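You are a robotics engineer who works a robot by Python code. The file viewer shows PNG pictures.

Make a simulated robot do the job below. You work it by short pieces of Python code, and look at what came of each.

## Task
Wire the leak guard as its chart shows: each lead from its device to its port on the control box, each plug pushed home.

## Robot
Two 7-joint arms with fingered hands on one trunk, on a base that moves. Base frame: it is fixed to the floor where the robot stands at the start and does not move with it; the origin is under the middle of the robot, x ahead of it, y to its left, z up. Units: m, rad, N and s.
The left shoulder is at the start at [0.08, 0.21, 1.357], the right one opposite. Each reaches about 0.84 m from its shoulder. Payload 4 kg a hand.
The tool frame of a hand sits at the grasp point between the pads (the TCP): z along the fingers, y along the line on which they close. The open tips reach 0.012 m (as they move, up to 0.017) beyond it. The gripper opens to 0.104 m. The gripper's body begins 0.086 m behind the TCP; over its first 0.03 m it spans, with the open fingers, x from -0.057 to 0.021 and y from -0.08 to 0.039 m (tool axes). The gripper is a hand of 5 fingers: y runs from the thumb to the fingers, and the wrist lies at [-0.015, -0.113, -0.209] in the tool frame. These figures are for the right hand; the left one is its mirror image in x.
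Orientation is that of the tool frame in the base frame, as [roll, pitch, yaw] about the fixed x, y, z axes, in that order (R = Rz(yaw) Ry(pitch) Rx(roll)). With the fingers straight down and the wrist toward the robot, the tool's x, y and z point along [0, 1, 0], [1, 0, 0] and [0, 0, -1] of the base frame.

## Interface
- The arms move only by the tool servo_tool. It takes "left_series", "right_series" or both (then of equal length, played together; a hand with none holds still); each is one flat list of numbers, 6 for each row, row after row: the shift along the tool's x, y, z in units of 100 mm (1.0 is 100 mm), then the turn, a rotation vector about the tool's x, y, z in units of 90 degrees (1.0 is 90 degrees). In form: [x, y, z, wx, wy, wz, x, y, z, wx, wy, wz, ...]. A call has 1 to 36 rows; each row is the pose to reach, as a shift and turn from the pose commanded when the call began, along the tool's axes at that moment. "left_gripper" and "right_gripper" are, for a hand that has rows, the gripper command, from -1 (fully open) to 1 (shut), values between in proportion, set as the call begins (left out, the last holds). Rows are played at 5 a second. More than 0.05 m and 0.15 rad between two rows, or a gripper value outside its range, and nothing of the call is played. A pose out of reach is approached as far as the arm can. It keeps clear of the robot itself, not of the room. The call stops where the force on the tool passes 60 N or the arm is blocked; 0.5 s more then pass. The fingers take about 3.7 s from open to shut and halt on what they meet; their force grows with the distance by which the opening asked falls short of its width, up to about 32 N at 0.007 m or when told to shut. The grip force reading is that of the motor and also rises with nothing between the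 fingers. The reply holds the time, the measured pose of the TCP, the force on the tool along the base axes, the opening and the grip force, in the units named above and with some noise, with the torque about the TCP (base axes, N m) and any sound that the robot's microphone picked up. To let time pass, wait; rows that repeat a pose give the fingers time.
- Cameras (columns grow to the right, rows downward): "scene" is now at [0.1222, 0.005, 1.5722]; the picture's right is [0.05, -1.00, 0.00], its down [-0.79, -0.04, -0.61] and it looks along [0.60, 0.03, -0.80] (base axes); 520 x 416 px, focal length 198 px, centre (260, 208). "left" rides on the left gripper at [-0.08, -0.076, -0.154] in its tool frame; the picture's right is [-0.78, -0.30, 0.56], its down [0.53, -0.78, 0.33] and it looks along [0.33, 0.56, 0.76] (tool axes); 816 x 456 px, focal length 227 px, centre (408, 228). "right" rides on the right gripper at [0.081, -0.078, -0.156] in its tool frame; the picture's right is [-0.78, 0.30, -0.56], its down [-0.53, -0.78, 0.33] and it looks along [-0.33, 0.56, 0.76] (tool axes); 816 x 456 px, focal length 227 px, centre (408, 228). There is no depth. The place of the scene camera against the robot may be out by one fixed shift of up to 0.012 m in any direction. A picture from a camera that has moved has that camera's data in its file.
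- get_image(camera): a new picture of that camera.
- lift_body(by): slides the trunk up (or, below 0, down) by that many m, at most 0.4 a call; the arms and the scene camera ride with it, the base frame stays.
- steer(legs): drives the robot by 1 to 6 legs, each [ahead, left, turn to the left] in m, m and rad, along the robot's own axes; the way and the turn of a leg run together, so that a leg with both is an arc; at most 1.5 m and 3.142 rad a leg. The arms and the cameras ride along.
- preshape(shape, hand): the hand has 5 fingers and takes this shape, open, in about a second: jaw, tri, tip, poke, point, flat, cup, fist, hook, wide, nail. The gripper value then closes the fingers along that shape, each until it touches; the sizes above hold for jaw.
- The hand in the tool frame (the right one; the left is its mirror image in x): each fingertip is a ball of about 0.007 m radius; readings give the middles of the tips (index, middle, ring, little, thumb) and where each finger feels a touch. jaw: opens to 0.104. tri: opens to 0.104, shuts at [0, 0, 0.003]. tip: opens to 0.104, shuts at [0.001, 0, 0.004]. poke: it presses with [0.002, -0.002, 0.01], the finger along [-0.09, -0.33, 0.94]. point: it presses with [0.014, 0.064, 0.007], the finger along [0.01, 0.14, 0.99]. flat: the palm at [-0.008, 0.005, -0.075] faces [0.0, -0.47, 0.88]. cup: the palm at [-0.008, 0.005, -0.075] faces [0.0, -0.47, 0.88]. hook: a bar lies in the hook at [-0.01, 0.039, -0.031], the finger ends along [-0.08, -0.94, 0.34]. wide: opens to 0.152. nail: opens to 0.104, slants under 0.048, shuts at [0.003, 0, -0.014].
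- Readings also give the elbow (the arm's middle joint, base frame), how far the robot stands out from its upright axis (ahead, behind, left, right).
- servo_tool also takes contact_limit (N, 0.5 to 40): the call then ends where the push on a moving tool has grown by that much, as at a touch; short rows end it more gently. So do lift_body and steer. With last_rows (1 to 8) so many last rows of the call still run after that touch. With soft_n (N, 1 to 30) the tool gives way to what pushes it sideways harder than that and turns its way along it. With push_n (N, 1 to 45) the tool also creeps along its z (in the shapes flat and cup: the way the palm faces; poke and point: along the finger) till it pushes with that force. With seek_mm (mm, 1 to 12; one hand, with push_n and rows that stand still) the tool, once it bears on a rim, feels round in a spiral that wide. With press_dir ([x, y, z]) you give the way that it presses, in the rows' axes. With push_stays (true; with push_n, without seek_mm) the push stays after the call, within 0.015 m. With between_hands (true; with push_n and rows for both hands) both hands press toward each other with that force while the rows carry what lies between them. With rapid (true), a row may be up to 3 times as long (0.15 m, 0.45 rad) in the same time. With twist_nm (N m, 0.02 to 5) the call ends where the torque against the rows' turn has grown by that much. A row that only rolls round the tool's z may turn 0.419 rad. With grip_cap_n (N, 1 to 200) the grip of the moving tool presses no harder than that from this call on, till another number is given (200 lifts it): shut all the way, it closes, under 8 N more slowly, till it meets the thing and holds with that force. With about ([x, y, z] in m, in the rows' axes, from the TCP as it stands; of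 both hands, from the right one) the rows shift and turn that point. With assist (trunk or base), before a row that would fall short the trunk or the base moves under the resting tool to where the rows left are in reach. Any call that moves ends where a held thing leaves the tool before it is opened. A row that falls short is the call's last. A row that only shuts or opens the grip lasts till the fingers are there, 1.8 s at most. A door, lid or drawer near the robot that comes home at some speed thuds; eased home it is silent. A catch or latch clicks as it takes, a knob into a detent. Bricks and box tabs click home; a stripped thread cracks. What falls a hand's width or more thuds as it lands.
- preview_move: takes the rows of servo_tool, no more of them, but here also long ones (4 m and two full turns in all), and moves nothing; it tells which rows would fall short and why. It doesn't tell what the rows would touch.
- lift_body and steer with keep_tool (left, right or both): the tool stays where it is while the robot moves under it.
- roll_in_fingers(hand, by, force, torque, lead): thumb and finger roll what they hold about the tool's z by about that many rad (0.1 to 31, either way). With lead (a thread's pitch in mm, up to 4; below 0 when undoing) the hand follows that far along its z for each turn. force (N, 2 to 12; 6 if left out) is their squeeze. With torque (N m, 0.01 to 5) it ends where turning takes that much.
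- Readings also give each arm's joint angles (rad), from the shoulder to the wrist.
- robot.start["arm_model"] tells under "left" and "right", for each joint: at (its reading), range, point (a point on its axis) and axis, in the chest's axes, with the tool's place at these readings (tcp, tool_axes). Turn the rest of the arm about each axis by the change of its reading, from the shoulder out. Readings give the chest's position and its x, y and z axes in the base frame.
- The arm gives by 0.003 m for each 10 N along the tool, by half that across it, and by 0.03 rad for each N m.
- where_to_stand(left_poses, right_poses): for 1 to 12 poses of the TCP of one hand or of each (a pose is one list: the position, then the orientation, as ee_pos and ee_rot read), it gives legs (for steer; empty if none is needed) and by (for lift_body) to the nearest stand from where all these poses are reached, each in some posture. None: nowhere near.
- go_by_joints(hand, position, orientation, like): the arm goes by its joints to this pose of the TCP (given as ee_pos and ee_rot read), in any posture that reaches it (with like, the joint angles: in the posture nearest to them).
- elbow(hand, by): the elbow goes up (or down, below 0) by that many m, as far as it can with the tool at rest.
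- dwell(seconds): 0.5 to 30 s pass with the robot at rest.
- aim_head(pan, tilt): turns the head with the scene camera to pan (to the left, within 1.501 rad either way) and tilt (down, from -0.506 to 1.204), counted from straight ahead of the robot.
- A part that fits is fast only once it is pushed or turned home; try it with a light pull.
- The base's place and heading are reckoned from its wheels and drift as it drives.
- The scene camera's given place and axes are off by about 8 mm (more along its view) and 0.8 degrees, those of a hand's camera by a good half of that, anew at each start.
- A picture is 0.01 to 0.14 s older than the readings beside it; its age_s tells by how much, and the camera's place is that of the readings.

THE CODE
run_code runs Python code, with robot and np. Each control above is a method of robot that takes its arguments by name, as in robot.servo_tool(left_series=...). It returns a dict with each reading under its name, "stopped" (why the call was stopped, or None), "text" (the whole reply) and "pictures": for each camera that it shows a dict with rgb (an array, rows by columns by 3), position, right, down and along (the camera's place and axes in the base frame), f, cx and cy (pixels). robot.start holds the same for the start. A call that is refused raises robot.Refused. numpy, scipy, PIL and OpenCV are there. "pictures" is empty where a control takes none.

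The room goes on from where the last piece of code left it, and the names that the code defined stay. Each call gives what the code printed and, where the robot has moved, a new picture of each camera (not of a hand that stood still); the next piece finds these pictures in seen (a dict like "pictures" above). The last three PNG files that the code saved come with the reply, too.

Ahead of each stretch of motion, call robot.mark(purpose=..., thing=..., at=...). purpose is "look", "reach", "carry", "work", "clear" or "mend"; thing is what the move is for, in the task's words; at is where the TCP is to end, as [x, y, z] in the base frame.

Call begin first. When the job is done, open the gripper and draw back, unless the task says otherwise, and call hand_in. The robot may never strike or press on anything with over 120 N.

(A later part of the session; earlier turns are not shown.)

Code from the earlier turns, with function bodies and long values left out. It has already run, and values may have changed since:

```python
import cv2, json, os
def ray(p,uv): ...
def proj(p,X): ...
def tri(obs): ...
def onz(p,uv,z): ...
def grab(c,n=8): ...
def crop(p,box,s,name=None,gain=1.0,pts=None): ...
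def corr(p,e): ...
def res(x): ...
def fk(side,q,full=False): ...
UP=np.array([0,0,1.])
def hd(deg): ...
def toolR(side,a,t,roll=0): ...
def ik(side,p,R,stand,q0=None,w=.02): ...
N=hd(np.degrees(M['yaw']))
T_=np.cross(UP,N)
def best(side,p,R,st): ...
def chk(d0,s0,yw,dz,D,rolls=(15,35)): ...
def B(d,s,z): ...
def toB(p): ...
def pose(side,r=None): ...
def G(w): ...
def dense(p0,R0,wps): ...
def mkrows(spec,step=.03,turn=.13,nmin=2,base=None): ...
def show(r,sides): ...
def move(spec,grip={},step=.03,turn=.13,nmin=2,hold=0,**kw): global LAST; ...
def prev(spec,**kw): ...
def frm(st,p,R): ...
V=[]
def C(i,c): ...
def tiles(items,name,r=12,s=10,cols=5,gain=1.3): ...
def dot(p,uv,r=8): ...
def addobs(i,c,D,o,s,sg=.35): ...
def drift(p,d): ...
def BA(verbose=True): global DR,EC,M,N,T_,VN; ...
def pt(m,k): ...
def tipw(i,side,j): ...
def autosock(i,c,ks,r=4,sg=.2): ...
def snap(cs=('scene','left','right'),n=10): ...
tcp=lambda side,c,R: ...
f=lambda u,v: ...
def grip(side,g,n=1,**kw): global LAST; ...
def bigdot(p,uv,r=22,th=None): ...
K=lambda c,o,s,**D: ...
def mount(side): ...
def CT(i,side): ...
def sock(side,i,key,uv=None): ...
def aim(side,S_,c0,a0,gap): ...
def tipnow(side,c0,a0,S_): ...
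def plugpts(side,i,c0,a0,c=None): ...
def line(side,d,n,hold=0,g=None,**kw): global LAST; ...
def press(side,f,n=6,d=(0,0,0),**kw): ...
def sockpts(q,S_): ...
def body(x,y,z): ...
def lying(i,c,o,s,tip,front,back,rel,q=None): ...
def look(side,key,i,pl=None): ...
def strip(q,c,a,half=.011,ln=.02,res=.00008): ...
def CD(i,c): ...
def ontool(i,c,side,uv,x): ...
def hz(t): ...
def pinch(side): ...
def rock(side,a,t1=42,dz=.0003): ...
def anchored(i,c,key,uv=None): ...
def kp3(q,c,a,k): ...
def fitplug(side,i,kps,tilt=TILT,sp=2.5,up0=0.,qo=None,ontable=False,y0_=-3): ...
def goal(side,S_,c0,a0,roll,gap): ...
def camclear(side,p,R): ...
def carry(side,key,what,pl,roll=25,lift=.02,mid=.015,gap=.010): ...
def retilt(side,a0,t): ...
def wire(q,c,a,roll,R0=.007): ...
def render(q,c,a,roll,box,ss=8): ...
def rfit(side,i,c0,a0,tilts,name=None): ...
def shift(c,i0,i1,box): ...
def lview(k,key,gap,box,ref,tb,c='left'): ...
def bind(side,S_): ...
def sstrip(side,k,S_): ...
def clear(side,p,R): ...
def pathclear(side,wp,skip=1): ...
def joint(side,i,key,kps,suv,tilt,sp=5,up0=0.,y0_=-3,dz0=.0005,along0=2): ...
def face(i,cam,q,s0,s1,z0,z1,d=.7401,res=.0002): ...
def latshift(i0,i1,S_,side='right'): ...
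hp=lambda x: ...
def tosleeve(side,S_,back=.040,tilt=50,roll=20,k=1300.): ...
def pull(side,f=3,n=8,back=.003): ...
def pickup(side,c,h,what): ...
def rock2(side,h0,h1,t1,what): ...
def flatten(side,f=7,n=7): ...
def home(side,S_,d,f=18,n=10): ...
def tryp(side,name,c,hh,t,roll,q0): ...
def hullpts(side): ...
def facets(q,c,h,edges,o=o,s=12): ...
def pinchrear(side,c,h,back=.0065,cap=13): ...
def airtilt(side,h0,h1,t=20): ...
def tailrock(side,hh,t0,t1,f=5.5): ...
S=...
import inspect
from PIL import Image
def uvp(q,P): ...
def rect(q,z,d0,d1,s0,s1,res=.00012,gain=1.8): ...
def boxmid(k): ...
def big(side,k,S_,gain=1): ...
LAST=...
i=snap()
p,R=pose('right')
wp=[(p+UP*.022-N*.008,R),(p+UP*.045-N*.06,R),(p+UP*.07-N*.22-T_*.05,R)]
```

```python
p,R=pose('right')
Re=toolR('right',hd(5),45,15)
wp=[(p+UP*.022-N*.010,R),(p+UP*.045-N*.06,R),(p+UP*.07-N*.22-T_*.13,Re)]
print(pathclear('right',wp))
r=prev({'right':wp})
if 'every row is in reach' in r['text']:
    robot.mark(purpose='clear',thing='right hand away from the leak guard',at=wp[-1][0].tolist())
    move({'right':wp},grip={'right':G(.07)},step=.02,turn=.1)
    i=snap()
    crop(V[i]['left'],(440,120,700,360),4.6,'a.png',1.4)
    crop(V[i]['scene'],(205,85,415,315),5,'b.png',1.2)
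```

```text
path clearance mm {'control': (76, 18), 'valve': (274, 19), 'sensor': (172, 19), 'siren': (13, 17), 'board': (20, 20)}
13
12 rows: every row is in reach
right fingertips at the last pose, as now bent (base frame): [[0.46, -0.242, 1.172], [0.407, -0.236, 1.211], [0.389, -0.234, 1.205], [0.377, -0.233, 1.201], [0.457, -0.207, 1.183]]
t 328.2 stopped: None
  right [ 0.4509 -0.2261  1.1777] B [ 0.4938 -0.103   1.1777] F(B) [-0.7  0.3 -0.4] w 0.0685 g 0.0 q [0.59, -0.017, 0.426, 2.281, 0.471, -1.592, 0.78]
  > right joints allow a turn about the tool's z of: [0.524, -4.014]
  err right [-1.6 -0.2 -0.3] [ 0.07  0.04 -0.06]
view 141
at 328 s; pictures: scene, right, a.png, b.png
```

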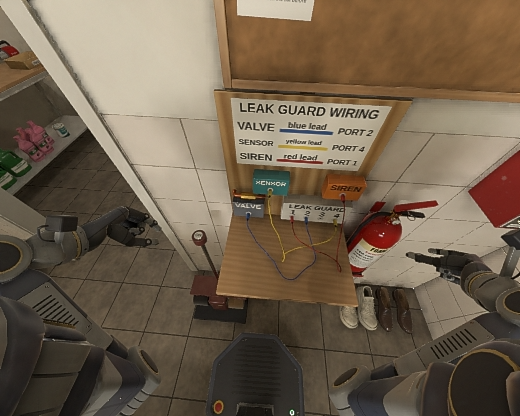

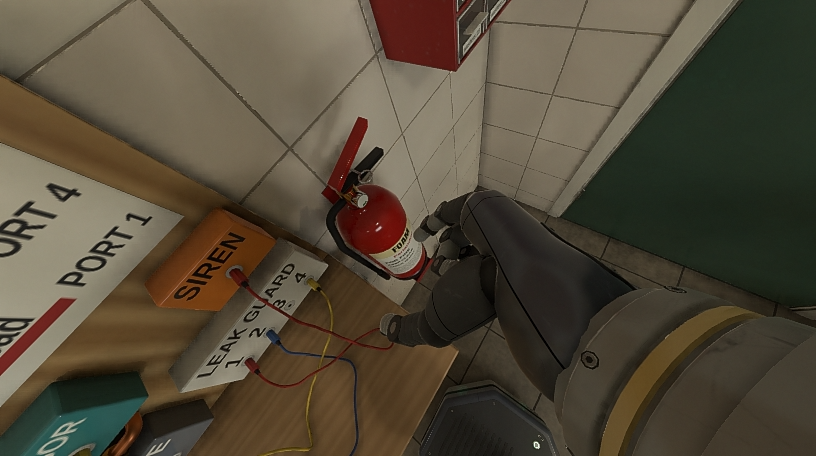

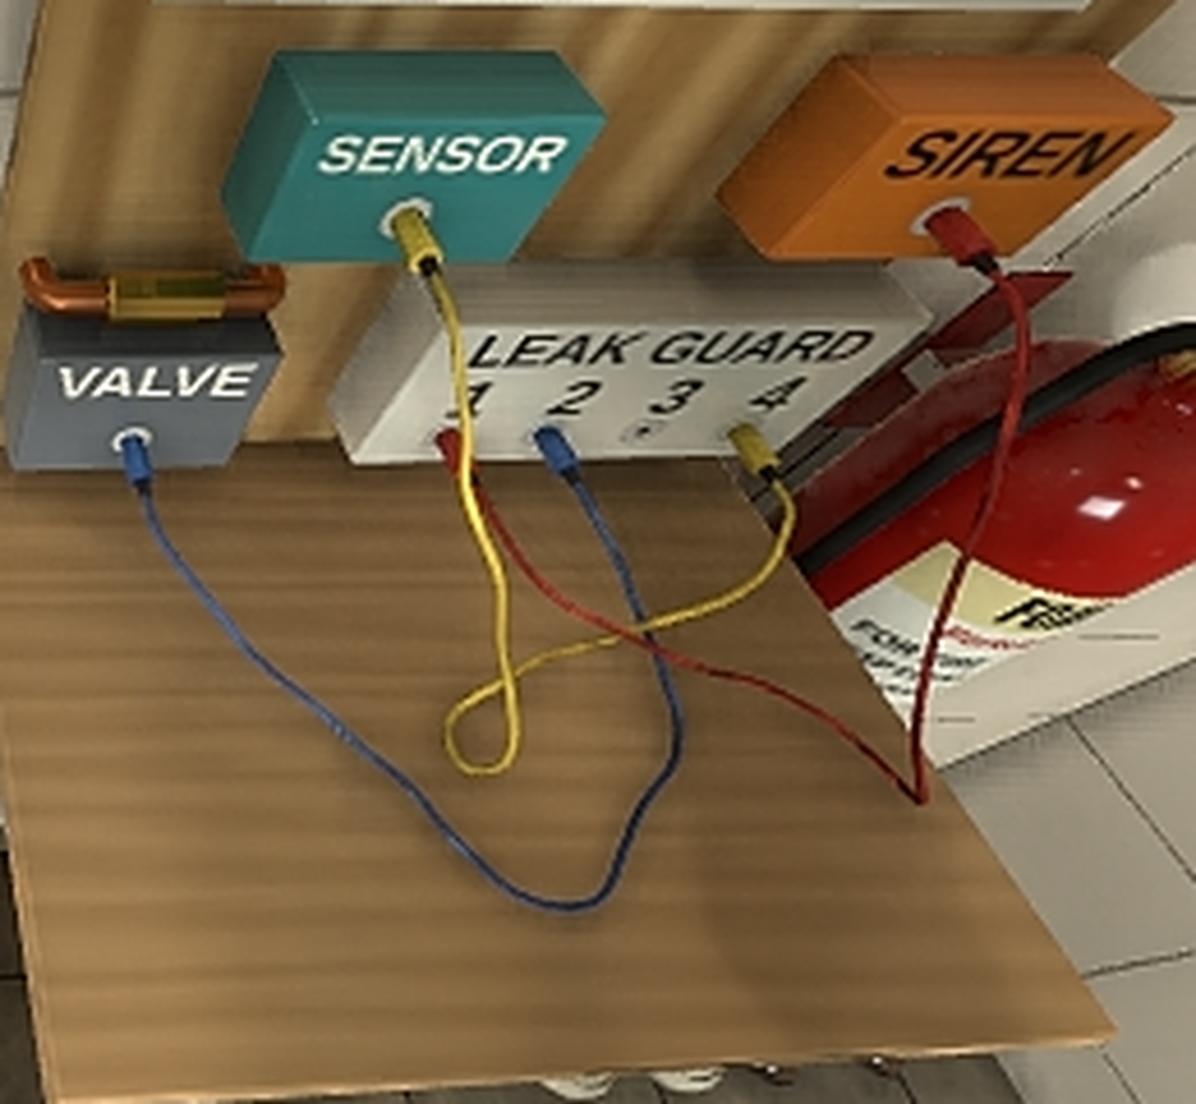

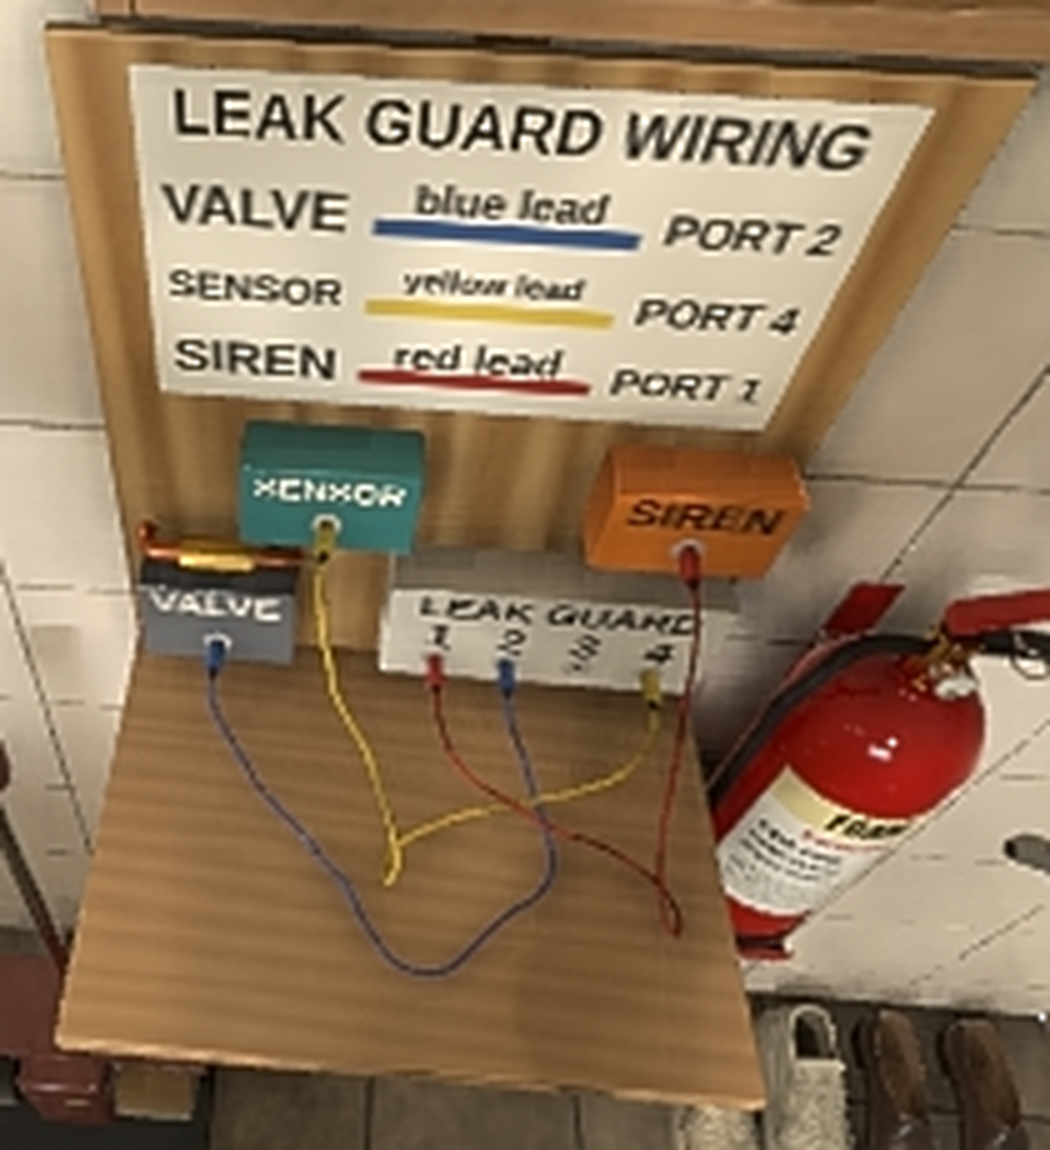

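```python
socks={'valve':B(.7405,.374,.948),'sensor':B(.7412,.290,1.105),'siren':S,'p1':B(.7405,.190,.9487),'p2':B(.7405,.130,.9487),'p4':B(.7405,.009,.9487)}
rows=[]
for nme,s_ in socks.items():
    r_=[]
    for c in ('left','right'):
        im=strip(CT(141,c),s_-N*.018,N,half=.016,ln=.028,res=.00015);cv2.putText(im,nme+' '+c,(20,34),0,.5,(255,255,255),1);r_.append(im)
    im=strip(CT(139,'right'),s_-N*.018,N,half=.016,ln=.028,res=.00015);r_.append(im)
    rows.append(np.hstack(r_))
Image.fromarray(np.vstack(rows)).save('a.png')
crop(V[141]['right'],(190,240,350,390),7,'b.png',1.7)
```

```text
at 328 s; pictures: a.png, b.png
```

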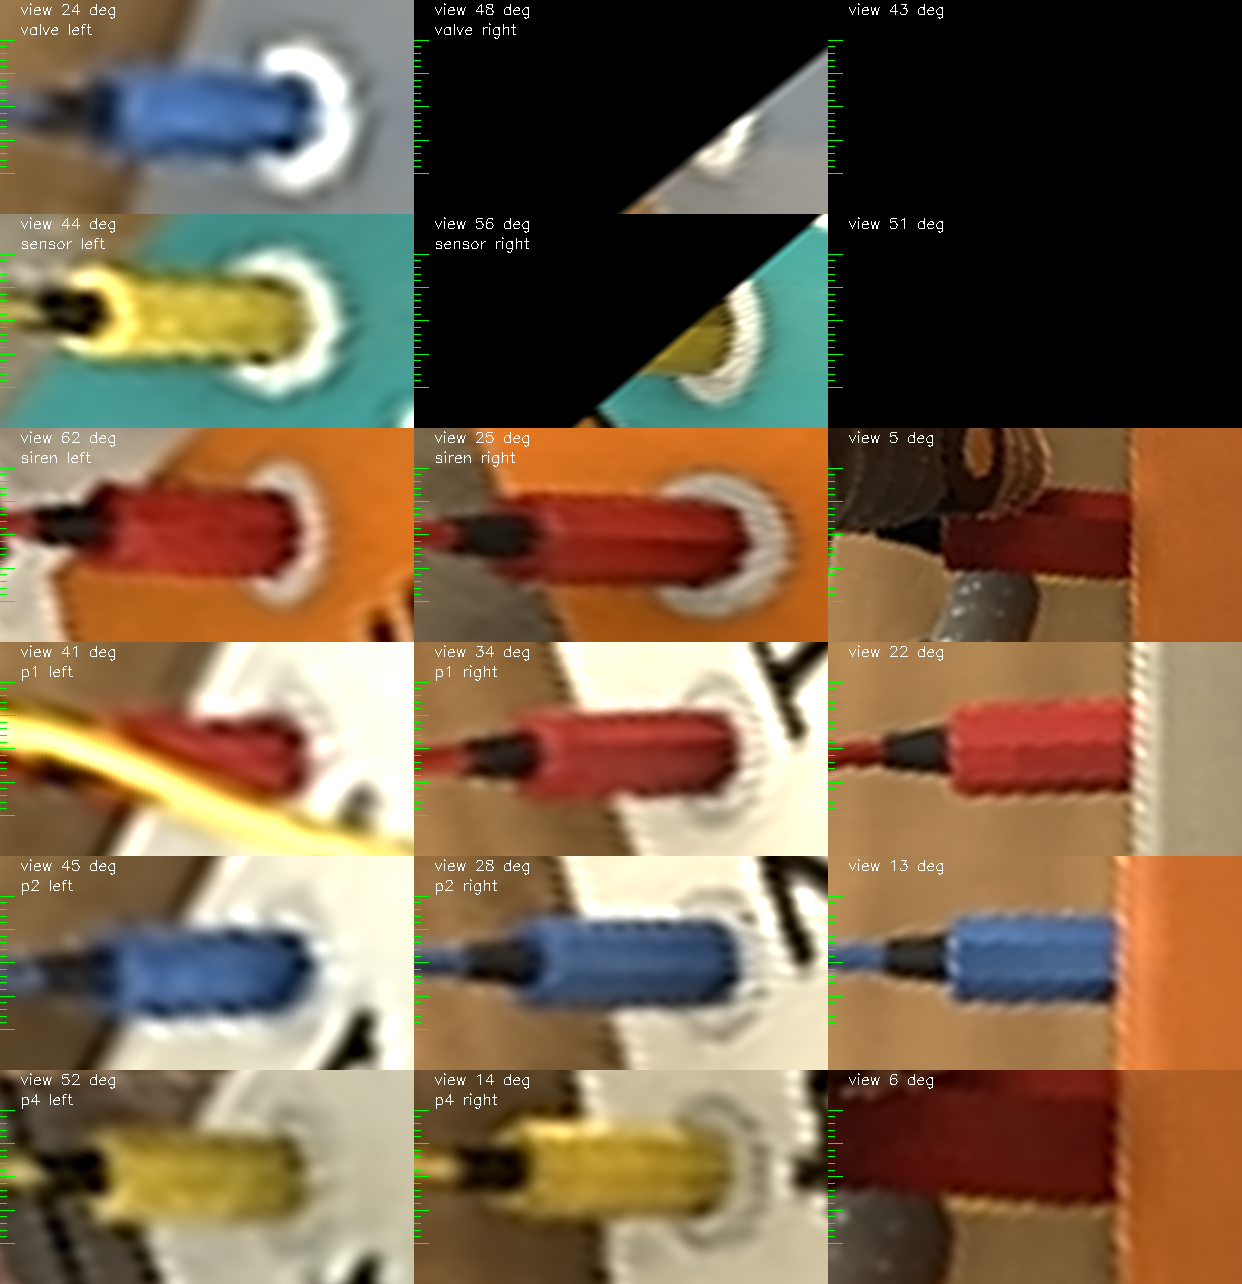

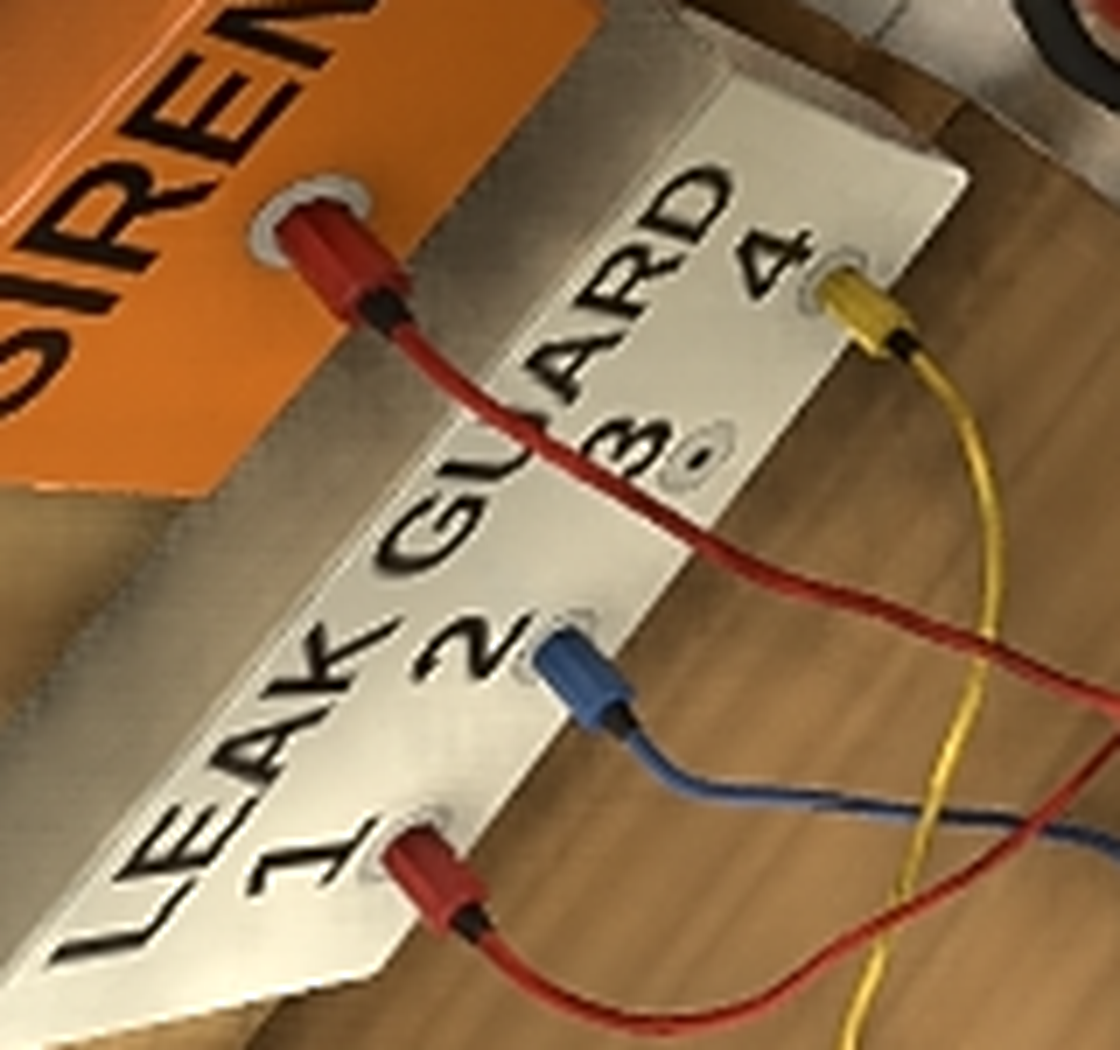

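Request:
hand_in()

```text
Handed in.
```

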